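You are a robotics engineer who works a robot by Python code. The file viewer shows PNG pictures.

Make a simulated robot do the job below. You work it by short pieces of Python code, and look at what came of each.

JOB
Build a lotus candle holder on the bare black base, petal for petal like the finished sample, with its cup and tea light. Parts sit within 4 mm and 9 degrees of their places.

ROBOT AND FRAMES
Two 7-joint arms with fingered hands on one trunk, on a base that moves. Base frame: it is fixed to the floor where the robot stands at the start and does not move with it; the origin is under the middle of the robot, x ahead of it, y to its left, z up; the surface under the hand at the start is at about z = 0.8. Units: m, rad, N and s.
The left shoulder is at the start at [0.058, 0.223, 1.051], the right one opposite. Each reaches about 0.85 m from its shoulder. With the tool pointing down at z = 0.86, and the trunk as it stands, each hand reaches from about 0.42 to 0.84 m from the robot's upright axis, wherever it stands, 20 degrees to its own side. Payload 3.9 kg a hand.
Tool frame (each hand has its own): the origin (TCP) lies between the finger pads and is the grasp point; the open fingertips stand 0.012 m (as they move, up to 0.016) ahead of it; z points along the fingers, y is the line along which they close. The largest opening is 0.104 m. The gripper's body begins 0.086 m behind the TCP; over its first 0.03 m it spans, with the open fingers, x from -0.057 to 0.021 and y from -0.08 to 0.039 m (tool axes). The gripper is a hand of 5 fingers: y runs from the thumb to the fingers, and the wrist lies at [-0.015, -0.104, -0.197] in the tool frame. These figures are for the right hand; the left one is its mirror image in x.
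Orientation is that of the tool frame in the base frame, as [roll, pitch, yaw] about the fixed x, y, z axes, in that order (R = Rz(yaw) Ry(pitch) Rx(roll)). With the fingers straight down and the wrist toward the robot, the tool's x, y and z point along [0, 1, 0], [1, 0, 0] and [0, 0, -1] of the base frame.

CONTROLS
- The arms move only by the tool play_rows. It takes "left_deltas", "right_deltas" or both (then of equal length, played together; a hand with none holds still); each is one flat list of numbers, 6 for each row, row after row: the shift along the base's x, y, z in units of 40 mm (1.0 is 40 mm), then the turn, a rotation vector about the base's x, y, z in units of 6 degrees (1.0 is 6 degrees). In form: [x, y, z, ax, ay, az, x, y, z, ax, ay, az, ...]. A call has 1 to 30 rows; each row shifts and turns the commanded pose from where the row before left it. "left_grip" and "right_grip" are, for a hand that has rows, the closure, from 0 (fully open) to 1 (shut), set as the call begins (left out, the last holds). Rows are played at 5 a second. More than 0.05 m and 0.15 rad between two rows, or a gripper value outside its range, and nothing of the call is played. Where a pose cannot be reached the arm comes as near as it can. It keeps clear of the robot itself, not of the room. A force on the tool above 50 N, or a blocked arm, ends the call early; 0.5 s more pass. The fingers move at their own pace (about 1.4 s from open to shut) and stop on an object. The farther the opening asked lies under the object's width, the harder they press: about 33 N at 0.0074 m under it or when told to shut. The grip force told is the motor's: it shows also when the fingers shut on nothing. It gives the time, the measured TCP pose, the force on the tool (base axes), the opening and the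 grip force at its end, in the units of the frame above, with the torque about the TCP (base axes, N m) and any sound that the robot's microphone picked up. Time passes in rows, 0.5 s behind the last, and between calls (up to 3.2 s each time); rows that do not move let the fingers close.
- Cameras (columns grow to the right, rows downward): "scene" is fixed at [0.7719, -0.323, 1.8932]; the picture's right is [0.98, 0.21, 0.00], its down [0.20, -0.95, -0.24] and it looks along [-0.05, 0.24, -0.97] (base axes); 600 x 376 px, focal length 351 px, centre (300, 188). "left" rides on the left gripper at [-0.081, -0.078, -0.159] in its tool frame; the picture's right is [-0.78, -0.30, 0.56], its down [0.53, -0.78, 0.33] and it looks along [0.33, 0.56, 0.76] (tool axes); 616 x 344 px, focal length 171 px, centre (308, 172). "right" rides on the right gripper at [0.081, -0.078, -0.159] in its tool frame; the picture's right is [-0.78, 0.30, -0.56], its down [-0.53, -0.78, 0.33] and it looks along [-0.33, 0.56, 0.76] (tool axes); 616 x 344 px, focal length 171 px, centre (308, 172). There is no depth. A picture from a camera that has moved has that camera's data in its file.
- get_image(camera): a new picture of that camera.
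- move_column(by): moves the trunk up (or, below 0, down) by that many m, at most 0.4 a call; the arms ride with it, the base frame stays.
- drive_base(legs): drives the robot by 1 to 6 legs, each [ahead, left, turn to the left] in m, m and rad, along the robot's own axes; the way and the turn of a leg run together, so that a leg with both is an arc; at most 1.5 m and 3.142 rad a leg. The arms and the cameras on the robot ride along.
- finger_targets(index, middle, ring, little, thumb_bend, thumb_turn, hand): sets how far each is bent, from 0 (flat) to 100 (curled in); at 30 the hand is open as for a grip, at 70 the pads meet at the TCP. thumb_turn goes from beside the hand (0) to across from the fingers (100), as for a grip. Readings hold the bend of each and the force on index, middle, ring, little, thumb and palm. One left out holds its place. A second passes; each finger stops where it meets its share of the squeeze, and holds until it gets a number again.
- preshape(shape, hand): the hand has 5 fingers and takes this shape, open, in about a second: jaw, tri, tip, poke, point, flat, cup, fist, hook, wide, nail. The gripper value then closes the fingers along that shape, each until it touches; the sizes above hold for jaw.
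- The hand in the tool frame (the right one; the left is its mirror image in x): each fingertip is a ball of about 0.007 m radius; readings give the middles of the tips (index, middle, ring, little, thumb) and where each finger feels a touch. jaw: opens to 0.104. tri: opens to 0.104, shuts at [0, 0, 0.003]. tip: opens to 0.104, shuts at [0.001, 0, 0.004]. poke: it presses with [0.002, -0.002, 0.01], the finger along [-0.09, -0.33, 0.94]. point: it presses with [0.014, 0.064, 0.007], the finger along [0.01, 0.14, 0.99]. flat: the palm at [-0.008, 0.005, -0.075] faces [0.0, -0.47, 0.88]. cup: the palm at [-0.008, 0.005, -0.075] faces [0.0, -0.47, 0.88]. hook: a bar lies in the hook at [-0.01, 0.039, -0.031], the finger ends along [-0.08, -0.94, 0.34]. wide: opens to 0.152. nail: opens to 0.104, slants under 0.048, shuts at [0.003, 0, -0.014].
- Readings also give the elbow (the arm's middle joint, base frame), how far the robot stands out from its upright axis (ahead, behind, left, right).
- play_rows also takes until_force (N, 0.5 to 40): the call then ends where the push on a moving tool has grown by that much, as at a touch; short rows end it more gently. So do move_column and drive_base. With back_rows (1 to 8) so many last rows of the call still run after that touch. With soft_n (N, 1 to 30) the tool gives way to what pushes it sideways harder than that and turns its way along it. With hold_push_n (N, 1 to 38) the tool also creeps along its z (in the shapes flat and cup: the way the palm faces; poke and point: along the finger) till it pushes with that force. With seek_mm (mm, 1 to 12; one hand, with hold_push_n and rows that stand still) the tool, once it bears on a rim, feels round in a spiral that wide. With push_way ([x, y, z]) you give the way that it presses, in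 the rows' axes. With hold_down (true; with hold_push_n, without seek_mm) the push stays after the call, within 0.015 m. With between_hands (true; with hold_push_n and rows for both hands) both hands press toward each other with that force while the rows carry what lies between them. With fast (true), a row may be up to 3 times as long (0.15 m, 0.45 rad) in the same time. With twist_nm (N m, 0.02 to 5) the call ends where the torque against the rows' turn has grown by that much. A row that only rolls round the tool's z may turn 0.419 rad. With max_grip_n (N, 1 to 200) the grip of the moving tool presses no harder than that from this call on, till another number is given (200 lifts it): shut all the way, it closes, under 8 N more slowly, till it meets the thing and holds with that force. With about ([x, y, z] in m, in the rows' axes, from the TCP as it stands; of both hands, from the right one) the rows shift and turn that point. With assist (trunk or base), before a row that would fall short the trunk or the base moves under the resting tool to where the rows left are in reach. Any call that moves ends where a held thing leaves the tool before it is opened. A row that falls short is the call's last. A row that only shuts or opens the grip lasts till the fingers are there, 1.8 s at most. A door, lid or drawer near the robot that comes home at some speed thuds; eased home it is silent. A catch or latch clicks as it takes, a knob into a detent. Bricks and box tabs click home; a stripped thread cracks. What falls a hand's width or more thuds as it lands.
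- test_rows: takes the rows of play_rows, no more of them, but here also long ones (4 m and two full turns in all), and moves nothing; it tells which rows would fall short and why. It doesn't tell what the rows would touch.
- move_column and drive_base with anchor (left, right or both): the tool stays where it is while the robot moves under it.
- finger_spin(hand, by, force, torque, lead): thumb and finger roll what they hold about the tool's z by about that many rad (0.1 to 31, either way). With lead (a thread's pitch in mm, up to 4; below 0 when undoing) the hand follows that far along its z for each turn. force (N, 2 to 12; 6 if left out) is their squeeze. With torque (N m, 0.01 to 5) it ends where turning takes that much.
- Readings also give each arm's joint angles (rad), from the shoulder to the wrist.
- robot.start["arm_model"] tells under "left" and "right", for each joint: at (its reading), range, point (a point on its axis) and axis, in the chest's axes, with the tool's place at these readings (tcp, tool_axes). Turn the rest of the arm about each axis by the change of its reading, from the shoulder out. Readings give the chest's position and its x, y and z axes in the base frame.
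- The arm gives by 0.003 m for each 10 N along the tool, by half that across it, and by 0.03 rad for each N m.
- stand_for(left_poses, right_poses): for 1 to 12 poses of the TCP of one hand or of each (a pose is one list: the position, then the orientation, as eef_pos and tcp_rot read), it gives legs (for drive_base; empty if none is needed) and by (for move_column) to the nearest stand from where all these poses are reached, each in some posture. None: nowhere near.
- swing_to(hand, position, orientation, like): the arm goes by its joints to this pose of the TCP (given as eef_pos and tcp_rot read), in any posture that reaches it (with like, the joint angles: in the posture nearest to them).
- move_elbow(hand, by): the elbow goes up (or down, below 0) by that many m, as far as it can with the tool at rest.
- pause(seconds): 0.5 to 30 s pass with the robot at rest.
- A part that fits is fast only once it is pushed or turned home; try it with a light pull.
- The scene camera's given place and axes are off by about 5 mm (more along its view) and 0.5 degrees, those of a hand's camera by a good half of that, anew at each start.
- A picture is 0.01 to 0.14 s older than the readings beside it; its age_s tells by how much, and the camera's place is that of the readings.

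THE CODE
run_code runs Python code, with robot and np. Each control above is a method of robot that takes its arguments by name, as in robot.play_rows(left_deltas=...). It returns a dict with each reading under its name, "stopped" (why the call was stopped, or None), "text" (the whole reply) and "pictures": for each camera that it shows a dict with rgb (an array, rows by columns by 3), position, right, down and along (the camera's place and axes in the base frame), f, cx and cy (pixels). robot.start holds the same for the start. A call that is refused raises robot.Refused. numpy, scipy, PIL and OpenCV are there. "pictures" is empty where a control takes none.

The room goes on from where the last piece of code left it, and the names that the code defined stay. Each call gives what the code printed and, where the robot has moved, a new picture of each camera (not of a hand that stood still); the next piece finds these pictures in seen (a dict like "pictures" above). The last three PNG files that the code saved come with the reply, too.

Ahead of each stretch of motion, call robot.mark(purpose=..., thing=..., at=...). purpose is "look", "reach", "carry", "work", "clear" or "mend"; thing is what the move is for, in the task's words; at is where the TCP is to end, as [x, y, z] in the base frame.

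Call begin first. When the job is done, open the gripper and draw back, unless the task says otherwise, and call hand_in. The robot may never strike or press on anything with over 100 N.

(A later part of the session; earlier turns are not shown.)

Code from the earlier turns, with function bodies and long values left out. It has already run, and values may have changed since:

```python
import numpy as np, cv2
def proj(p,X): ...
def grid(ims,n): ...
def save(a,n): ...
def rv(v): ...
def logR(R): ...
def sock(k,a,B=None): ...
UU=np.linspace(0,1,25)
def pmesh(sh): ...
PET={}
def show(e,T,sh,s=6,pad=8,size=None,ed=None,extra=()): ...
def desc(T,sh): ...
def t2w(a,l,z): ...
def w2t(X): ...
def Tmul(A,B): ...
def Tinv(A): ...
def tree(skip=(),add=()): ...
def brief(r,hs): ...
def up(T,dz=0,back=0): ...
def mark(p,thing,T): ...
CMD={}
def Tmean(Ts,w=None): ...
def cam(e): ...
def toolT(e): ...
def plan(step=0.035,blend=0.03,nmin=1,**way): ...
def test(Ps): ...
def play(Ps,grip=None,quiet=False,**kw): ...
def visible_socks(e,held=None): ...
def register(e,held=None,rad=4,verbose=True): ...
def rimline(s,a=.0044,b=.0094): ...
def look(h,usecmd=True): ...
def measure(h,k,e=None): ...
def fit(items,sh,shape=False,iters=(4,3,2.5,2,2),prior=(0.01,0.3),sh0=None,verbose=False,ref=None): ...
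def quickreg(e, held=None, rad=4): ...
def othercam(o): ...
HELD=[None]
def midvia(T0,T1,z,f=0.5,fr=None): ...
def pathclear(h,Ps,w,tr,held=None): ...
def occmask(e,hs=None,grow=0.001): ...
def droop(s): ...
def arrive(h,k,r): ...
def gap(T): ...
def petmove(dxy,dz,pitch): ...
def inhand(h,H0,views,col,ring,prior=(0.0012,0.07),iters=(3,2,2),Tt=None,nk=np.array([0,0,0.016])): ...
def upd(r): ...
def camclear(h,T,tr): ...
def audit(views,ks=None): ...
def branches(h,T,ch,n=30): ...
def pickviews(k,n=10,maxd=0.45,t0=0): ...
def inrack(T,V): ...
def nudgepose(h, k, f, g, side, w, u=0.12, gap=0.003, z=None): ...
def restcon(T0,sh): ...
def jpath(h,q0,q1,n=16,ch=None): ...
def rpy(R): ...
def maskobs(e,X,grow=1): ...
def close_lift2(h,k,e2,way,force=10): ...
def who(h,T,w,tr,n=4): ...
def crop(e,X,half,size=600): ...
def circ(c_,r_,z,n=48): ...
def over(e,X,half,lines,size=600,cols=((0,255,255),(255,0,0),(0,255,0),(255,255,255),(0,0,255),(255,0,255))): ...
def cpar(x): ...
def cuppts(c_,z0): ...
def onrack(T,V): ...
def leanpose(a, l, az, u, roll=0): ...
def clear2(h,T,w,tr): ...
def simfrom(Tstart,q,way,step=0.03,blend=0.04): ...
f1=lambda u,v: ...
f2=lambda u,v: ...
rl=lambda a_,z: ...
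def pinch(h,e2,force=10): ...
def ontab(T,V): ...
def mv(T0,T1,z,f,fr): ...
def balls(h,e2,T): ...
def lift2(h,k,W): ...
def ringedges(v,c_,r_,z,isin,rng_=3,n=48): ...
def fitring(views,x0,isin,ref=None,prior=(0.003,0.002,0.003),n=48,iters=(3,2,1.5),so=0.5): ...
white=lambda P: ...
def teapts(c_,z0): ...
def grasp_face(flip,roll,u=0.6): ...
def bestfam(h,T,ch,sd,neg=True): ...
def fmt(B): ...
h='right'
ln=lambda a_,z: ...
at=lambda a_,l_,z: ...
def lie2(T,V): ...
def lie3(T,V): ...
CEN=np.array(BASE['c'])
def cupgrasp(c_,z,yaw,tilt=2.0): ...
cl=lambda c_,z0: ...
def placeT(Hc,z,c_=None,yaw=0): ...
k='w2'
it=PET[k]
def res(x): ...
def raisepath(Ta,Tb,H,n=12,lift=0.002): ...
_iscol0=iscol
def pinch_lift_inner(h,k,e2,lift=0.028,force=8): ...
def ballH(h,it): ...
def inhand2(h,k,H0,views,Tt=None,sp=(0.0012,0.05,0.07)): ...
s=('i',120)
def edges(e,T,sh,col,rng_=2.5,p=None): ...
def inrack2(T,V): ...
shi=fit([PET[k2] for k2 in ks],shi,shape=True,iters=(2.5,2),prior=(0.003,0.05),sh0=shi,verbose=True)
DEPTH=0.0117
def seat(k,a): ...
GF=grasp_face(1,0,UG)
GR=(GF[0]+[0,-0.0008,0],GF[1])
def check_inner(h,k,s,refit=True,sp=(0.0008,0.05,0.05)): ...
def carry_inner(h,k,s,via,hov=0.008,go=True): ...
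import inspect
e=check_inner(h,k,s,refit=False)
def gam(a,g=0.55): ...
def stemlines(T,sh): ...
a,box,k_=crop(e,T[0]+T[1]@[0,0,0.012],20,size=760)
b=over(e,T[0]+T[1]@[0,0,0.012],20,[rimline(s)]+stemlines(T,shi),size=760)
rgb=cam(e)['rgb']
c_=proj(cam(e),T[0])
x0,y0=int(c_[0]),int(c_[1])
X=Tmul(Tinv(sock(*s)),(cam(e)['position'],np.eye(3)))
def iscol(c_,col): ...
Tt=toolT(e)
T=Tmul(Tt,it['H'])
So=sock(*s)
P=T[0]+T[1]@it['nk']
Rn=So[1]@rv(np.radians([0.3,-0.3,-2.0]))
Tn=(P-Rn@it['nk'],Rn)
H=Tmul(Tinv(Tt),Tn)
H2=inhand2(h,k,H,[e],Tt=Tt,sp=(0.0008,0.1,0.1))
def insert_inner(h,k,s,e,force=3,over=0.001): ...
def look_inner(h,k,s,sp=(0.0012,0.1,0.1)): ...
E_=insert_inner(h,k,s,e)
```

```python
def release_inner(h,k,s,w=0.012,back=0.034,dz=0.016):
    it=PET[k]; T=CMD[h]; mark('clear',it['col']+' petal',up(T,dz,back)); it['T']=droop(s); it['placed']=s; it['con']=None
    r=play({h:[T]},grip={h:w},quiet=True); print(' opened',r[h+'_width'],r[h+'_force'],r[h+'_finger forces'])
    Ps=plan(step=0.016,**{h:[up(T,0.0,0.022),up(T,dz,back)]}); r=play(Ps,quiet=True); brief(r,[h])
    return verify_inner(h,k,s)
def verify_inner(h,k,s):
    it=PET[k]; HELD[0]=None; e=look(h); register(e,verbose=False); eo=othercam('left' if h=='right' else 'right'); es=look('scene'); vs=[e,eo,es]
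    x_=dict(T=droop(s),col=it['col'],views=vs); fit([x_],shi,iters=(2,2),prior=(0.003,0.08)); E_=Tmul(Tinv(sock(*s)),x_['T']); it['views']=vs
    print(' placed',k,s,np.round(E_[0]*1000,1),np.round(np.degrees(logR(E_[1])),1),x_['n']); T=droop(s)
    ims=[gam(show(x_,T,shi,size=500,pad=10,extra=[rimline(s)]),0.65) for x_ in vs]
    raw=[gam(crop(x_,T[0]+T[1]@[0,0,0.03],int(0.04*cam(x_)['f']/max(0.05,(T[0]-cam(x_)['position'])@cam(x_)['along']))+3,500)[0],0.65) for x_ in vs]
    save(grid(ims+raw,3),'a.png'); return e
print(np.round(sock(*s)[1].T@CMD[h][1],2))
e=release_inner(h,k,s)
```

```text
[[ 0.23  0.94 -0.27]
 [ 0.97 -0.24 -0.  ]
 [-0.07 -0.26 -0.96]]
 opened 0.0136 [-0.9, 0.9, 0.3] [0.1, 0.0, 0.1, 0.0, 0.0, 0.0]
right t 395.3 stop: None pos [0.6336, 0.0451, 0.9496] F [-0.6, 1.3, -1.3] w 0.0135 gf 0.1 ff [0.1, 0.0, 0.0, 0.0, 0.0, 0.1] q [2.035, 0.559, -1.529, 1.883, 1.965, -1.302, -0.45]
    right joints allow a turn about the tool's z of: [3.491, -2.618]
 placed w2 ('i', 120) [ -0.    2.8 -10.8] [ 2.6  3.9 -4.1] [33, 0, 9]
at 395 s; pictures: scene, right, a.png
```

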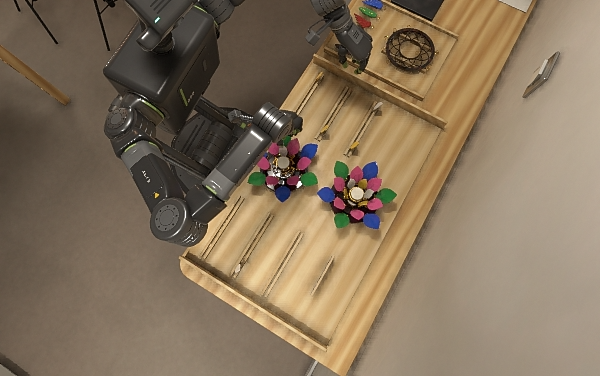

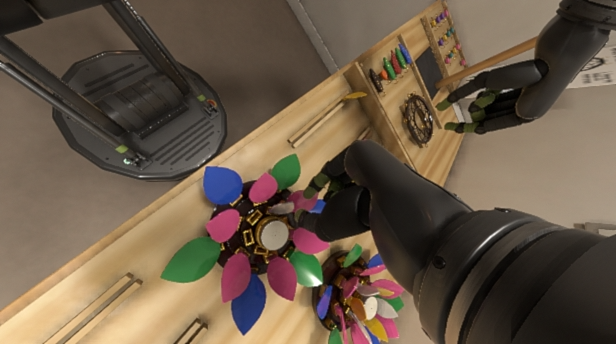

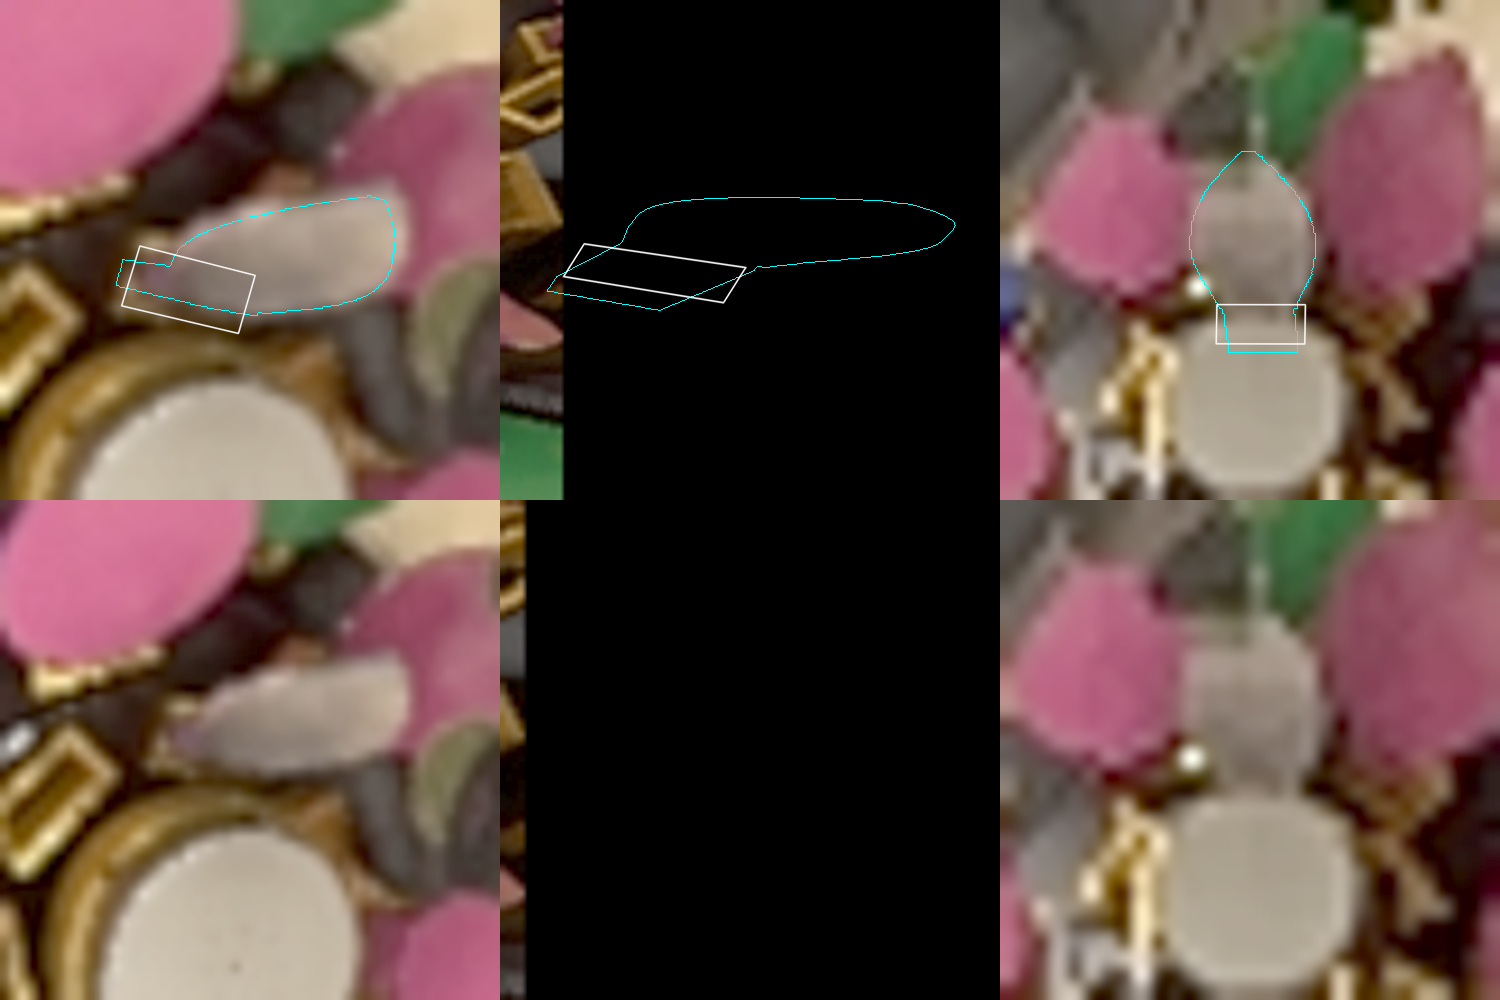

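```python
print(e.get('socks',{}).keys(),e.get('reg'),e.get('d'))
def circ(c,r,z,n=40): an=np.linspace(0,2*np.pi,n); return np.c_[c[0]+r*np.cos(an),c[1]+r*np.sin(an),np.full(n,z)]
T=droop(s); V,F=pmesh(shi); 
ls=[rimline(('i',a)) for a in(0,60,120,180,-60,-120)]+[circ(CEN,0.0165,0.8898)]+[T[0]+V[i*25:(i+1)*25]@T[1].T for i in(0,2)]
print(len(UU))
a=over(e,np.r_[CEN,0.875],42,ls,size=1100,cols=((0,255,255),)); save(gam(a,0.7),'a.png')
```

```text
dict_keys([]) None [0. 0. 0. 0. 0. 0.]
25
at 395 s; pictures: a.png
```

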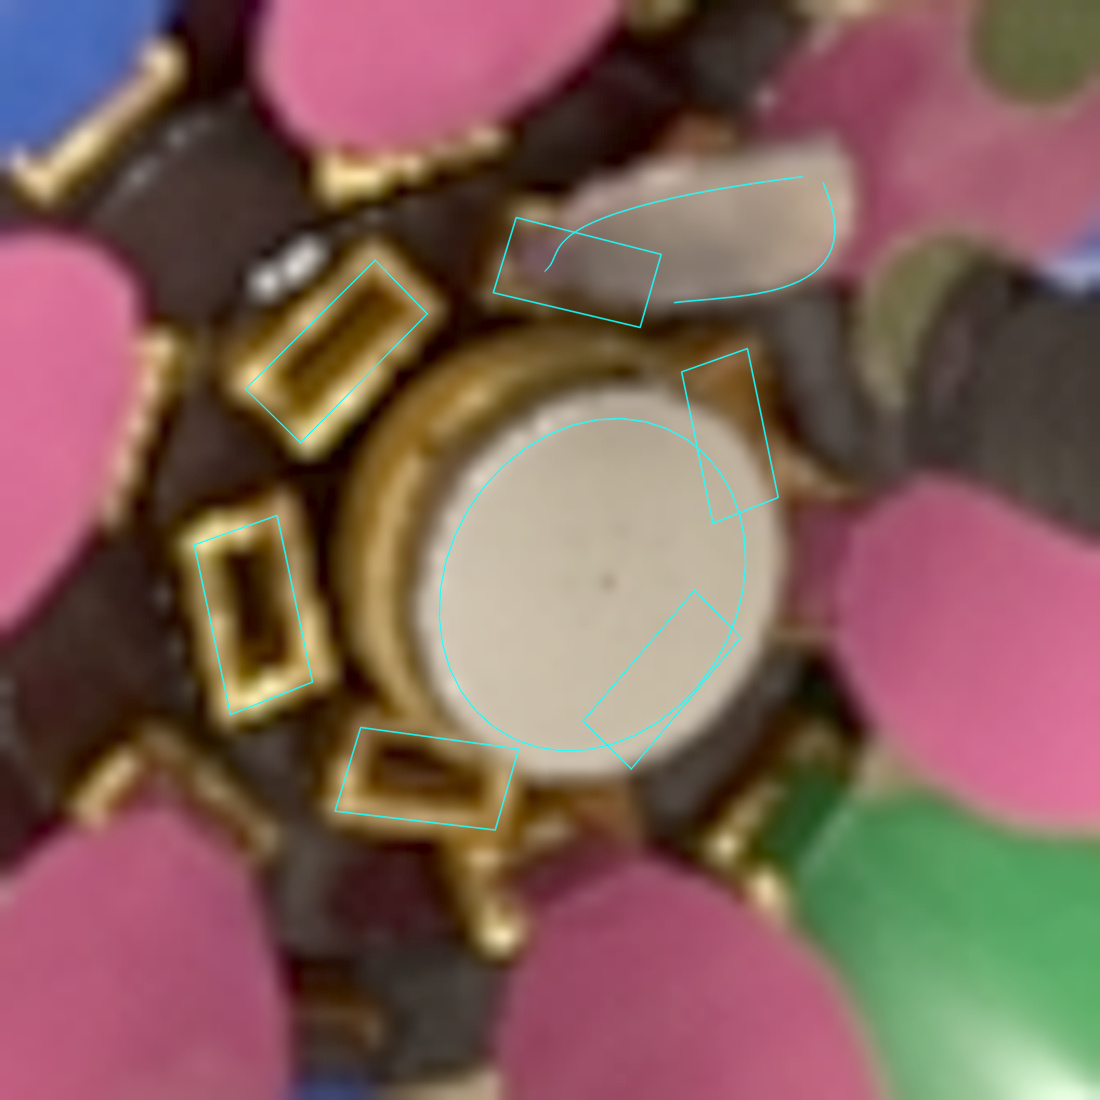

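```python
src=inspect.getsource(visible_socks).replace("cylpts(BASE['c'],.024,.845,.89)","cylpts(BASE['c'],.0205,.862,.89)"); exec(src)
register(e); audit([e],['w2'])
k='w3'; it=PET[k]; print(desc(it['T'],shi),w2t(it['T'][0]),len(it['views']),it.get('con'))
it['G']=GR; it['nk']=GF[0]+0.0035*GF[1][:,2]
Tg=Tmul(it['T'],it['G']); Tpre=up(Tg,0,0.04); T0=CMD[h]
print(np.degrees(logR(Tg[1]@T0[1].T)))
Ps=plan(blend=0.035,**{h:[midvia(T0,Tpre,0.985,0.15,0.1),midvia(T0,Tpre,0.985,0.7,0.75),up(Tg,0.01,0.06),Tpre]}); print(len(Ps[h]),test(Ps)); print(pathclear(h,Ps[h],0.018,tree([])))
```

```text
rms 0.65 base [ 0.6416 -0.0036] -18.03 [0.066  0.0456 0.0285] [0.8391 0.8491 0.859 ] sd [0.0002 0.0002 0.0003]
 mounts [-0.0821 -0.0766 -0.159 ] [ 0.0817 -0.0785 -0.159 ]
 tool corr mm [(-0.2, -0.2, -0.1), (0.3, 0.2, -0.4), (0.4, 0.1, -0.0), (0.5, -0.2, 0.2), (0.3, 0.2, -0.0), (0.0, -0.4, 0.1)]
 socks 2 [0.1 0.1]
  w2 ('i', 120) stem end [ -0.7   3.2 -10.9] tilt [ 3.   4.2 -4.4] [34]
bend [ 0.5765 -0.3372  0.8334] dir -18.0 beta 6.4 roll -0.8 zmin 0.8110 stem 0.8110 tip 0.8759 [ 0.0381 -0.3373  0.8113] 10 <function inrack2 at 0x7f07b15aad40>
[  -3.6368   11.1829 -106.4789]
20 every row is in reach
hand 27 42 65 77 74 68 65 68 77 89 104 117 130 136 108 80 56 41 25 20 (w2)
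  arm min 197 end 197 q [2.14, 1.25, -1.83, 1.62, 1.59, -1.49, 0.44] elbow z 1.088
at 395 s; pictures: scene
```

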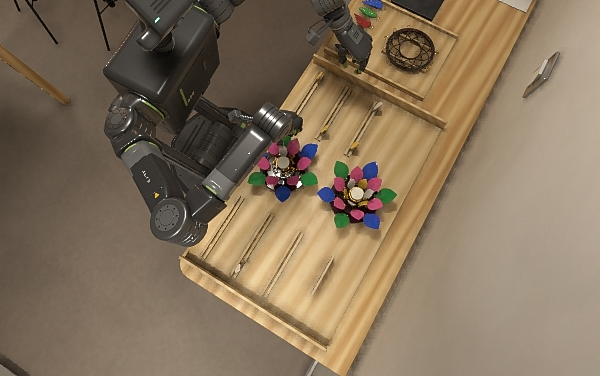

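```python
mark('reach','white petal',Tg); r=play(Ps,grip={h:0.018})
if not r['stopped']:
    e=measure(h,k); 
    T=it['T']; save(np.hstack([gam(show(x_,T,shi,size=600,pad=12,ed=edges(x_,T,shi,it['col'])),0.8) for x_ in (e,look('scene'))]),'a.png')
```

```text
right t 400.3 stop: None pos [0.6037, -0.3454, 0.9016] F [0.4, -0.2, 1.0] w 0.0181 gf 0.0 ff [0.0, 0.0, 0.0, 0.0, 0.0, 0.1] q [2.1, 1.258, -1.778, 1.632, 1.58, -1.508, 0.447]
    right joints allow a turn about the tool's z of: [1.92, -1.745]
   err mm [-0.2  0.5  0.3] deg [0.01 0.15 0.17]
 socks 0 []
 was bend [ 0.5765 -0.3372  0.8334] dir -18.0 beta 6.4 roll -0.8 zmin 0.8110 stem 0.8110 tip 0.8759
 now bend [ 0.5771 -0.3356  0.8341] dir -16.4 beta 5.6 roll -0.2 zmin 0.8118 stem 0.8118 tip 0.8770 [47, 52, 48, 51, 34, 29, 17, 28, 8, 16, 22] [0.2 0.3 0.3]
at 400 s; pictures: scene, right, a.png
```

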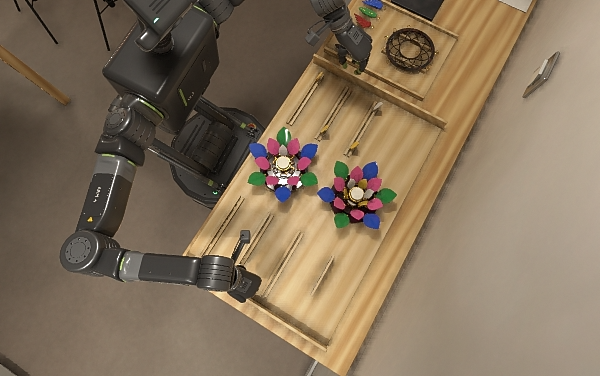

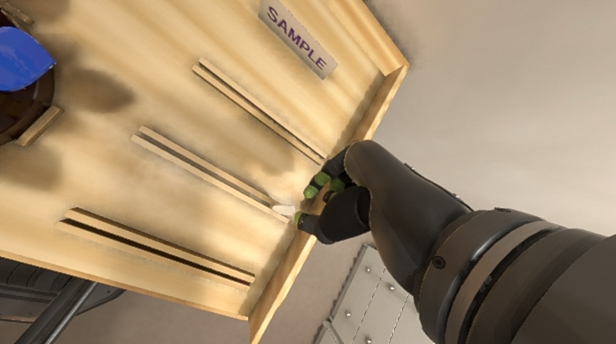

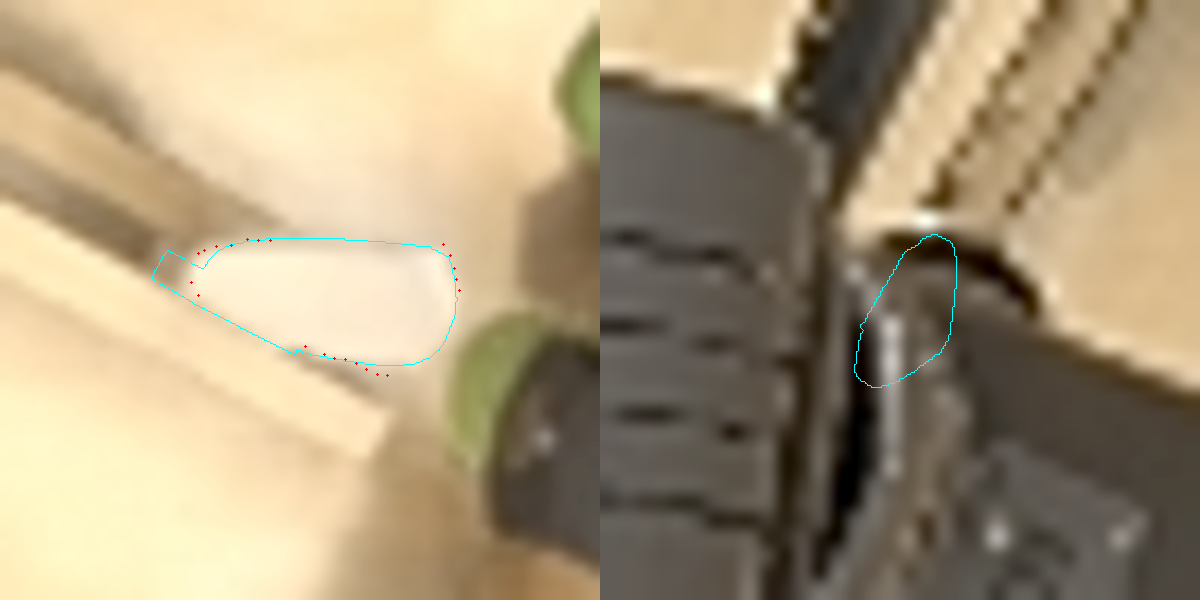

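```python
SHADOW=[False]
def iscol(c_,col):
    if col=='white':
        r,g,b=c_[...,0],c_[...,1],c_[...,2]; m=(b>r*0.69)&(r>105)&(g<r*1.03)&(g>r*0.8)
        return m|((r>80)&(r<=125)&(b>r*0.58)&(g>r*0.71)&(g<r*0.92)&(b<g*1.1)) if SHADOW[0] else m
    return _iscol0(c_,col)
_ed1=edges
def edges(e,T,sh,col,rng_=2.5,p=None):
    SHADOW[0]=bool(np.linalg.norm(T[0][:2]-CEN)<0.05)
    return _ed1(e,T,sh,col,rng_,p)
e=measure(h,k,e); print(it['off'][-1],w2t(it['T'][0]))
T=it['T']; a=show(e,T,shi,size=700,pad=8,ed=edges(e,T,shi,it['col'])); b=crop(e,T[0]+T[1]@[0.005,0,0.035],22,700)[0].astype(float)
bb=b[...,2]/b[...,0]; save(np.hstack([a,np.repeat((np.clip((bb-0.5)/0.45,0,1)*255).astype(np.uint8)[...,None],3,2)]),'a.png')
```

```text
was bend [ 0.5771 -0.3356  0.8341] dir -16.4 beta 5.6 roll -0.2 zmin 0.8118 stem 0.8118 tip 0.8770
 now bend [ 0.5771 -0.3352  0.8343] dir -17.0 beta 5.8 roll 0.2 zmin 0.8120 stem 0.8120 tip 0.8770 [53, 55, 53, 56, 34, 30, 18, 27, 7, 14, 22] [0.2 0.3 0.3]
[ 0.01 -0.02  0.11] [ 0.0383 -0.3349  0.8122]
at 400 s; pictures: a.png
```

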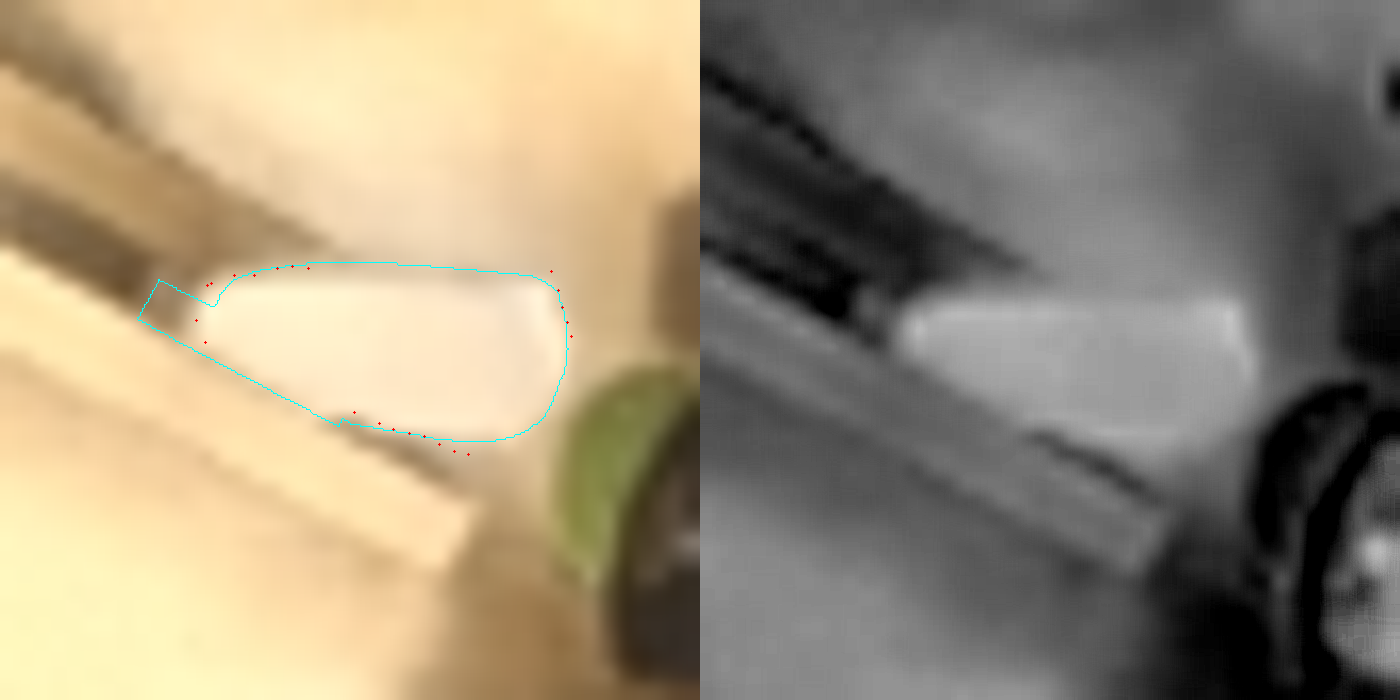

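```python
q=w2t(it['T'][0]); it['T']=(t2w(q[0]+0.0002,-0.3355,0.8108),it['T'][1]); Tg=Tmul(it['T'],it['G'])
def go_grasp(h,k,force=3):
    it=PET[k]; Tg=Tmul(it['T'],it['G']); mark('reach',it['col']+' petal',Tg)
    r=play(plan(step=0.012,**{h:[up(Tg,0,0.025),Tg]}),until_force=force); e2=look(h); e2['occ']=occmask(e2,grow=-0.0015); T=it['T']
    balls(h,e2,T); a=show(e2,T,shi,size=700,pad=8,ed=edges(e2,T,shi,it['col'])); b=crop(e2,T[0]+T[1]@[0.005,0,0.035],24,700)[0]
    save(np.hstack([a,b]),'a.png'); return e2
e2=go_grasp(h,k)
```

```text
right t 402.6 stop: None pos [0.5882, -0.3398, 0.863] F [-1.2, -0.1, -0.2] w 0.0181 gf 0.1 ff [0.1, 0.0, 0.1, 0.1, 0.0, 0.0] q [2.066, 1.328, -1.833, 1.724, 1.555, -1.408, 0.468]
    right joints allow a turn about the tool's z of: [2.094, -1.745]
   err mm [-0.   0.3 -1.6] deg [ 0.09  0.03 -0.39]
 ball centres in petal [[21.6, 0.3, 45.8], [-9.6, -0.3, 57.0]]
at 403 s; pictures: scene, right, a.png
```

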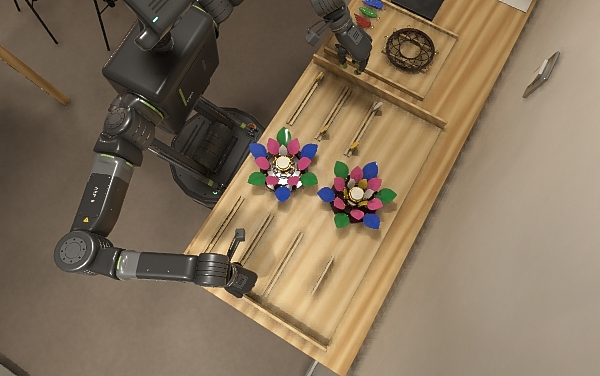

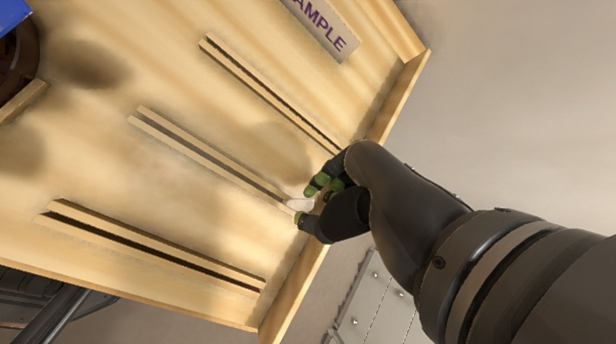

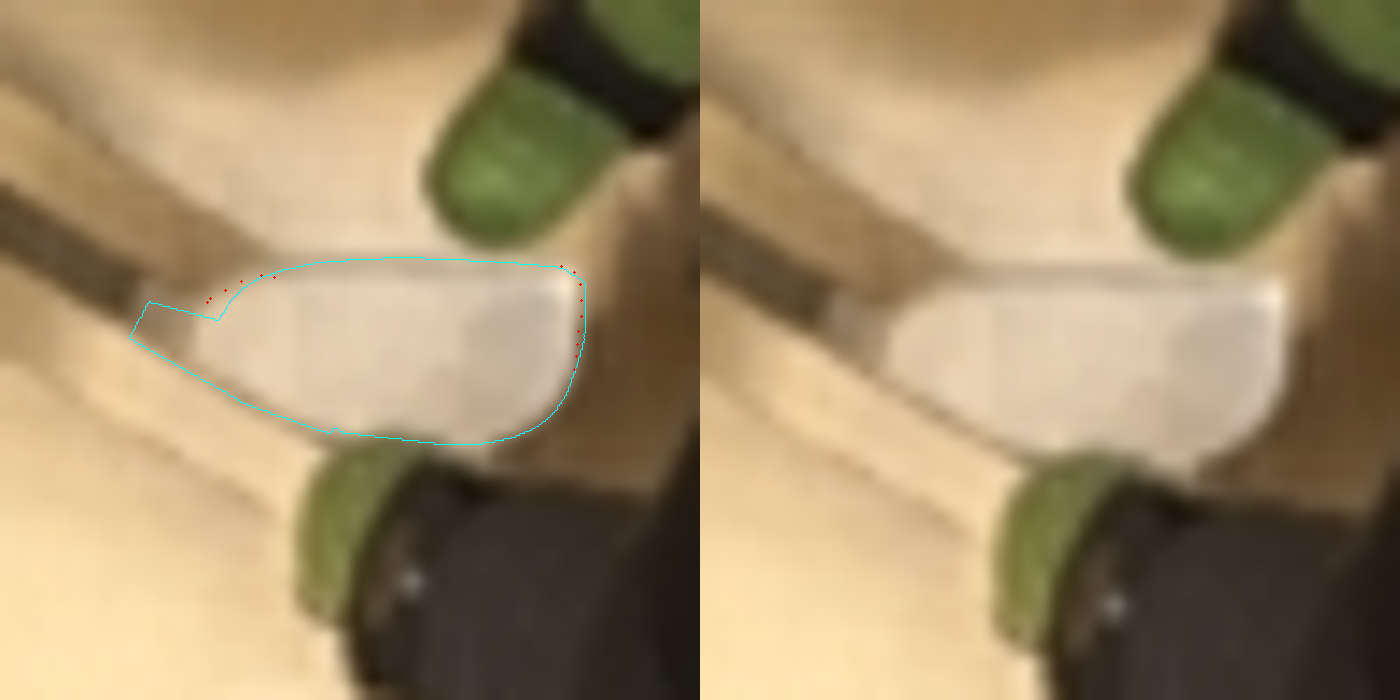

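```python
def pick_inner(h,k,e2):
    it=PET[k]; e3=pinch_lift_inner(h,k,e2); H0=it['H']; H1=ballH(h,it); it['H']=inhand2(h,k,H1,[e3]); Tt=toolT(e3); HELD[0]=dict(T=Tmul(Tt,it['H']),ring='i')
    print(' vs planned',np.round((it['H'][0]-H0[0])*1000,1),np.round(np.degrees(logR(H0[1].T@it['H'][1])),1))
    T=Tmul(Tt,it['H']); save(np.hstack([show(e3,T,shi,size=700,pad=8,ed=edges(e3,T,shi,it['col'])),crop(e3,T[0]+T[1]@[0.005,0,0.035],24,700)[0]]),'a.png'); return e3
e3=pick_inner(h,k,e2)
```

```text
closed w 0.0001 gf 8.1 [7.7, 0.1, 0.1, 0.1, 7.6, 0.0] [-0.2, 0.4, -0.4] touch [[0.0024, 0.0033, 0.0035], None, None, None, [0.0003, -0.0013, 0.0022]]
 lifted None gf 7.8 [7.6, 0.1, 0.0, 0.0, 7.5, 0.0] [-0.6, -0.9, 0.6] [[0.0011, 0.0019, 0.0045], None, None, None, [0.0004, -0.0014, 0.0034]] [[0.0009, 0.0066, 0.0039], [-0.0002, -0.0058, 0.0029]]
 ball line [0.088 0.993 0.08 ] mid [0.4 0.4 3.4] pinch pt [0.3 0.5 2.8]
 in hand: stem end [-3.4  4.3 55.9] change [-4.2 -1.   1.2] rot change (petal axes) [-3.8  0.7 -2.3] [20] rms 1.24 sd [0.4 0.2 0.6] [0.5 1.1 1.6]
 vs planned [-3.6 -4.9  1.7] [-2.4  5.2  2.4]
at 406 s; pictures: scene, right, a.png
```

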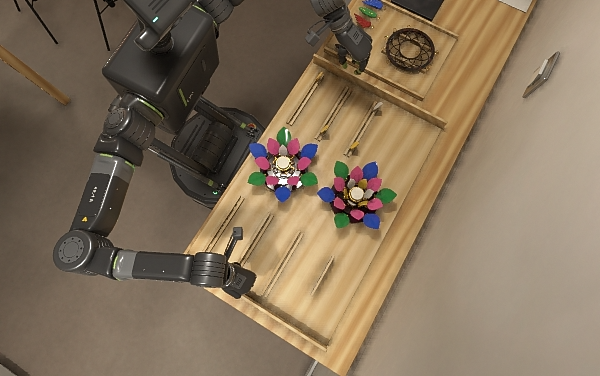

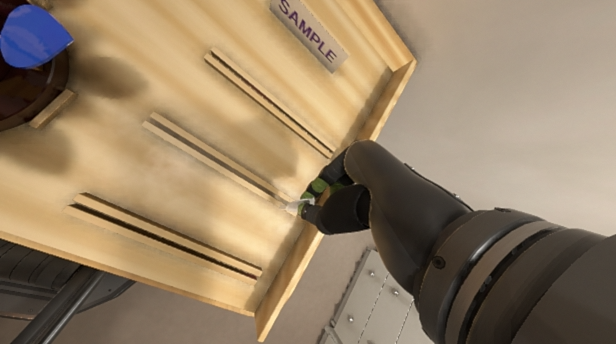

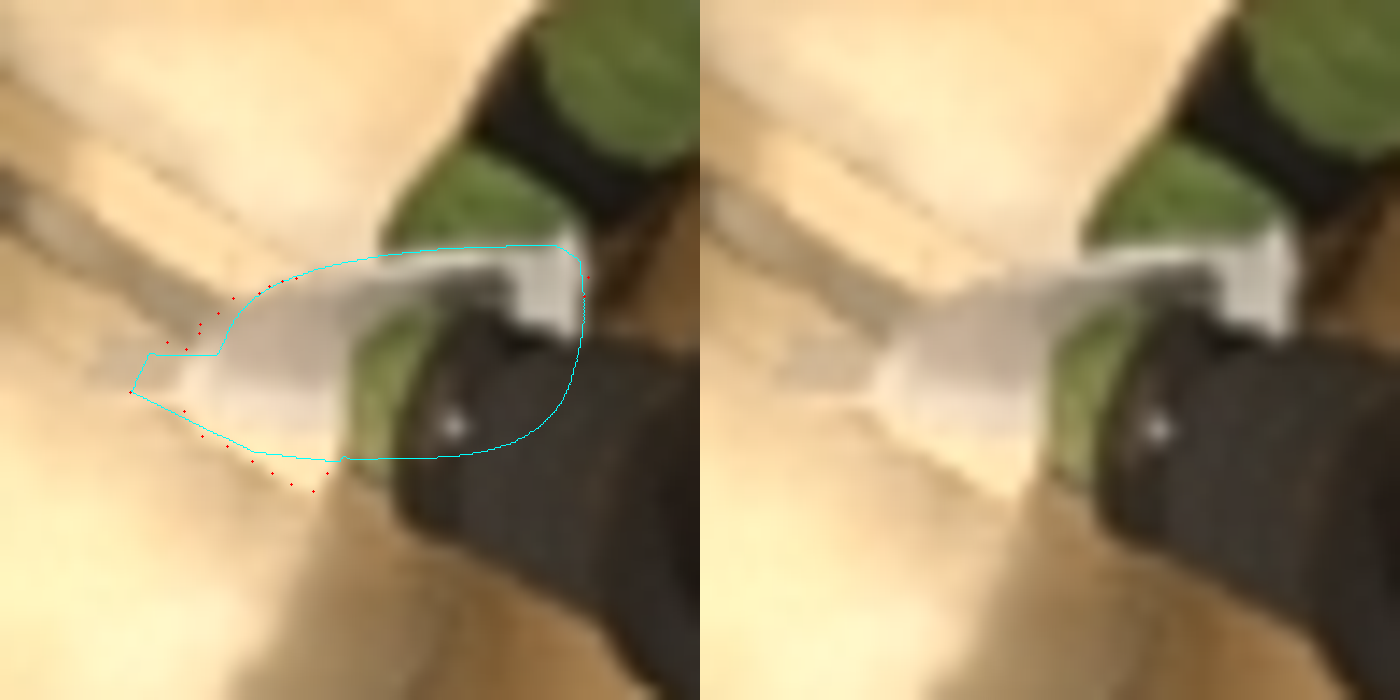

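```python
it['H']=Tmul(Tinv(Tmul(it['T'],it['G'])),it['T']); it['H']=ballH(h,it); T=Tmul(toolT(e3),it['H']); HELD[0]=dict(T=T,ring='i')
save(show(e3,T,shi,size=700,pad=8),'a.png')
s=('i',0); Tpl=Tmul(seat(*s),Tinv(it['H'])); T0=CMD[h]
via=[midvia(T0,Tpl,0.965,0.12,0.1),midvia(T0,Tpl,0.992,0.6,0.7)]
carry_inner(h,k,s,via,go=False)
```

```text
ball line [0.088 0.993 0.08 ] mid [0.4 0.4 3.4] pinch pt [0.8 0.3 3.5]
15 every row is in reach
hand 66 88 115 131 138 136 117 101 84 72 58 54 49 30 24 (p6)
  petal 27 49 75 92 98 104 88 69 46 33 29 25 13 6 5
  arm min 182 end 182 q [2.14, 0.56, -1.75, 1.94, 1.49, -1.49, 1.53] elbow z 1.156 | seated   5 tea    18 tea
at 406 s; pictures: scene, a.png
```

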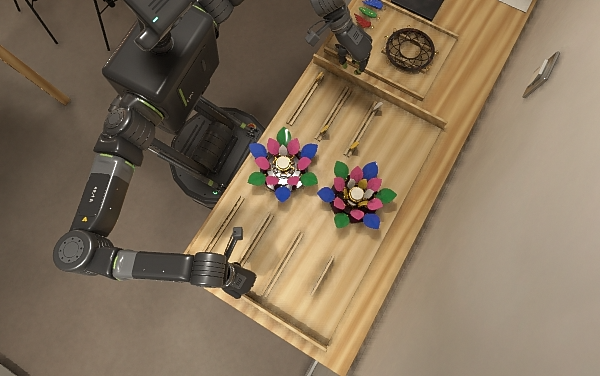

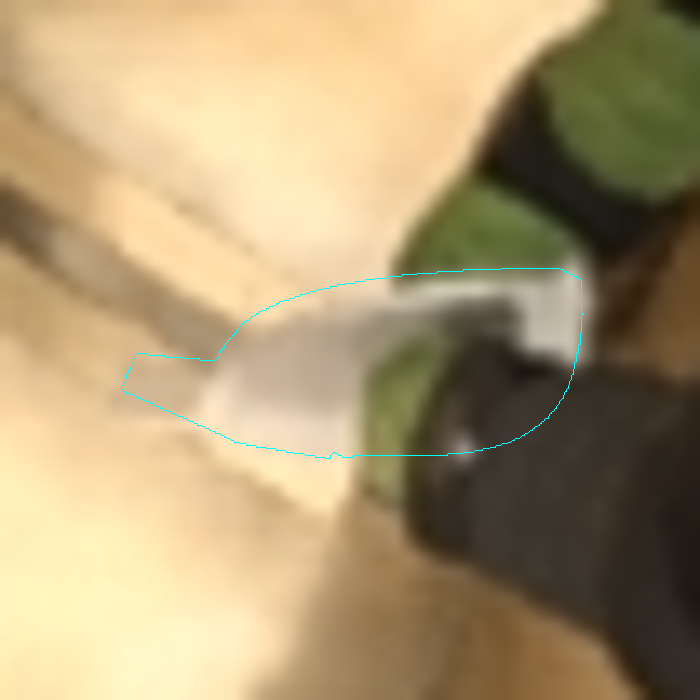

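```python
def check_inner(h,k,s,refit=True,sp=(0.0008,0.07,0.07)):
    it=PET[k]; o='left' if h=='right' else 'right'
    e=look(h); hp=dict(T=Tmul(toolT(e),it['H']),ring='i'); HELD[0]=hp; register(e,hp,verbose=False); eo=othercam(o); es=look('scene'); e['occ']=occmask(e,grow=-0.0015); Tt=toolT(e); it['H0']=it['H']
    if refit: it['H']=inhand2(h,k,it['H'],[e,eo,es],Tt=Tt,sp=sp)
    T=Tmul(Tt,it['H']); E_=Tmul(Tinv(sock(*s)),T); print(' stem end in socket frame',np.round(E_[0]*1000,1),np.round(np.degrees(logR(E_[1])),1),'socks',len(e.get('socks',{})),'other cam reg',eo.get('reg'))
    ims=[gam(show(x_,T,shi,size=500,pad=10,extra=[rimline(s)],ed=edges(x_,T,shi,it['col'])),0.7) for x_ in(e,eo,es)]
    raw=[gam(crop(x_,T[0]+T[1]@[0,0,0.018],int(0.03*cam(x_)['f']/max(0.05,(T[0]-cam(x_)['position'])@cam(x_)['along']))+3,500)[0],0.7) for x_ in(e,eo,es)]
    save(grid(ims+raw,3),'a.png'); it['cv']=(e,eo,es); return e
def edges(e,T,sh,col,rng_=2.5,p=None):
    SHADOW[0]=bool(np.linalg.norm(T[0][:2]-CEN)<0.05)
    return _ed1(e,T,sh,col,rng_,p)
e=carry_inner(h,k,s,via)
```

```text
15 every row is in reach
hand 66 88 115 131 138 136 117 101 84 72 58 54 49 30 24 (p6)
  petal 27 49 75 92 98 104 88 69 46 33 29 25 13 6 5
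  arm min 182 end 182 q [2.14, 0.56, -1.75, 1.94, 1.49, -1.49, 1.53] elbow z 1.156 | seated   5 tea    18 tea   
right t 409.7 stop: None pos [0.6762, -0.0171, 0.9215] F [-0.3, -0.7, -0.7] w 0.0001 gf 8.0 ff [7.2, 0.0, 0.1, 0.0, 7.2, 0.1] q [2.161, 0.564, -1.758, 1.95, 1.501, -1.491, 1.534]
    right joints allow a turn about the tool's z of: [2.269, -3.316]
   err mm [ 0.2 -1.4 -0.7] deg [-0.23  0.34  0.21]
[[0.0022, 0.0016, 0.0039], None, None, None, [0.0007, 0.0001, 0.003]] [[0.0016, 0.0063, 0.0043], [-0.0005, -0.007, 0.0035]]
 in hand: stem end [ 1.4  4.1 55.3] change [-0.  -1.  -0.2] rot change (petal axes) [0.9 0.6 4.3] [24, 0, 0] rms 0.51 sd [0.4 0.2 0.5] [0.6 1.  1.7]
 stem end in socket frame [-1.2 -1.3  8.1] [0.7 0.8 4.5] socks 1 other cam reg None
at 410 s; pictures: scene, right, a.png
```

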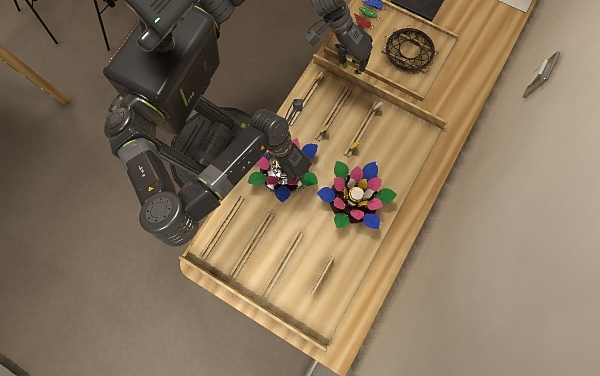

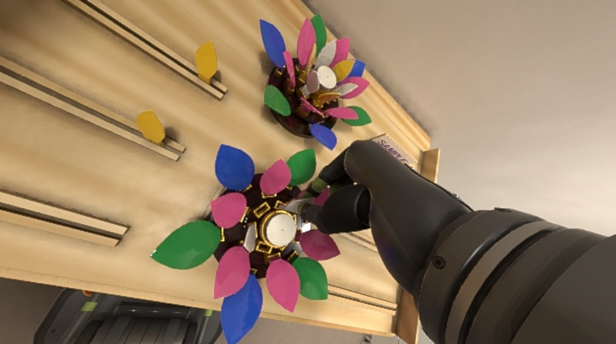

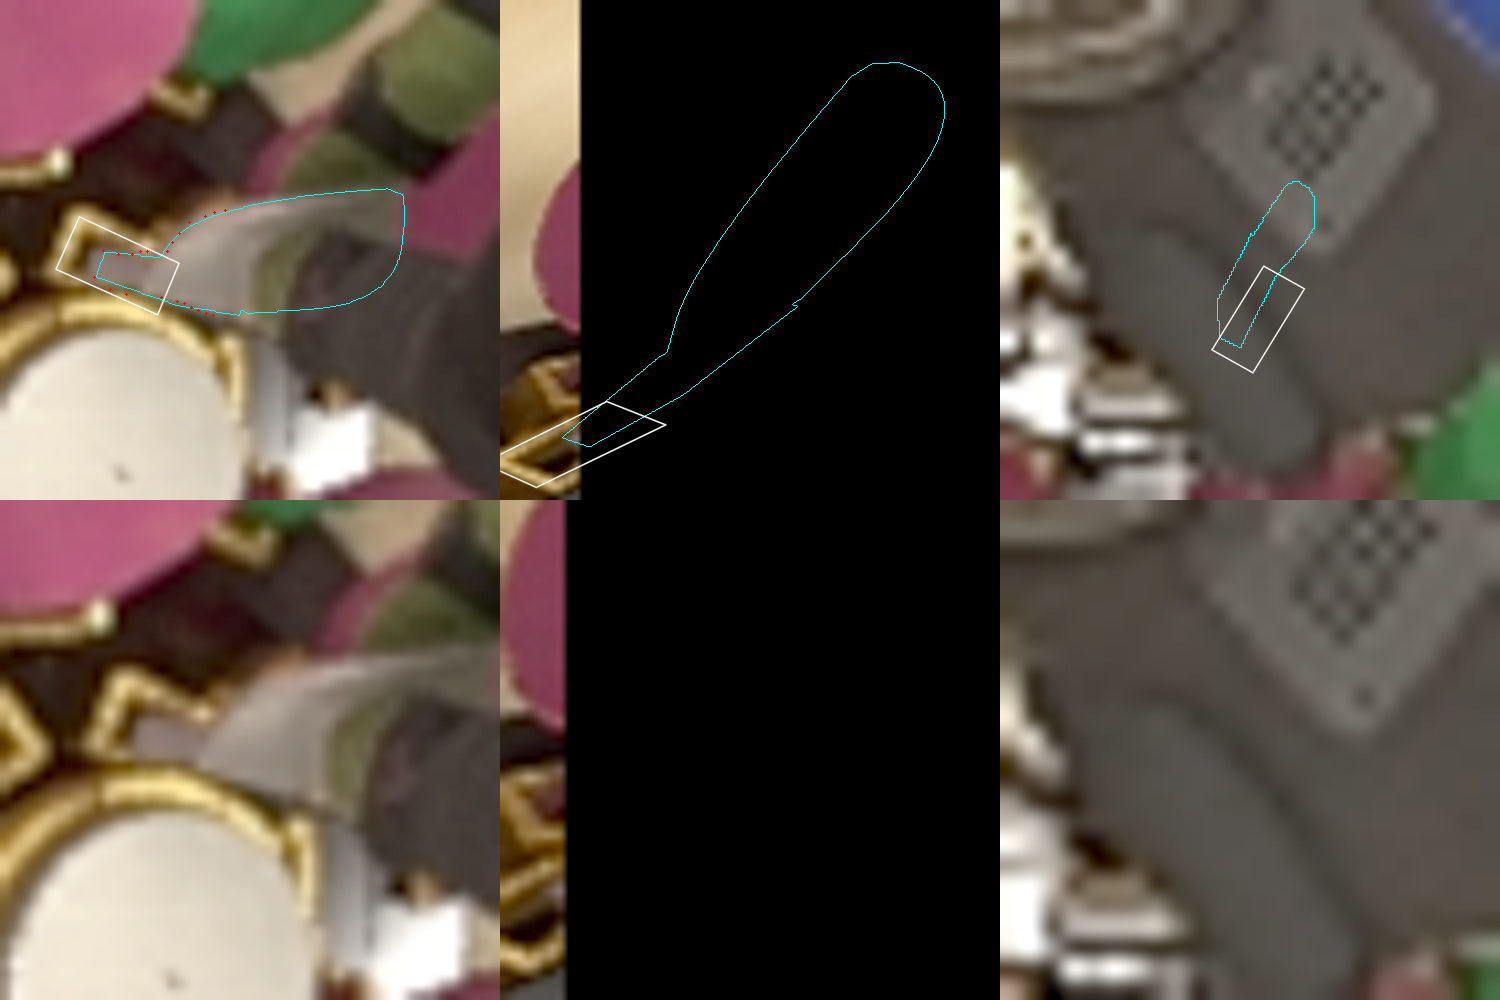

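```python
E_=insert_inner(h,k,s,e)
```

```text
stopped in row 12 (right hand) of 12 [0.4, 0.1, 1.6] w 0.0001 gf 8.2 [7.2, 0.1, 0.0, 0.0, 7.5, 0.1] []
 unchanged grip: stem end [  0.   -0.1 -12.2] [0.  0.  0.2]
 in hand: stem end [ 2.   1.2 55.7] change [ 0.6 -2.9  0.5] rot change (petal axes) [-0.4  2.9 -0.3] [15, 2, 0] rms 0.56 sd [0.6 0.3 0.7] [1.4 1.9 2.5]
 fitted: stem end [ -2.8   0.9 -12.1] [-0.4  2.9 -0.1]
at 413 s; pictures: scene, right, a.png
```

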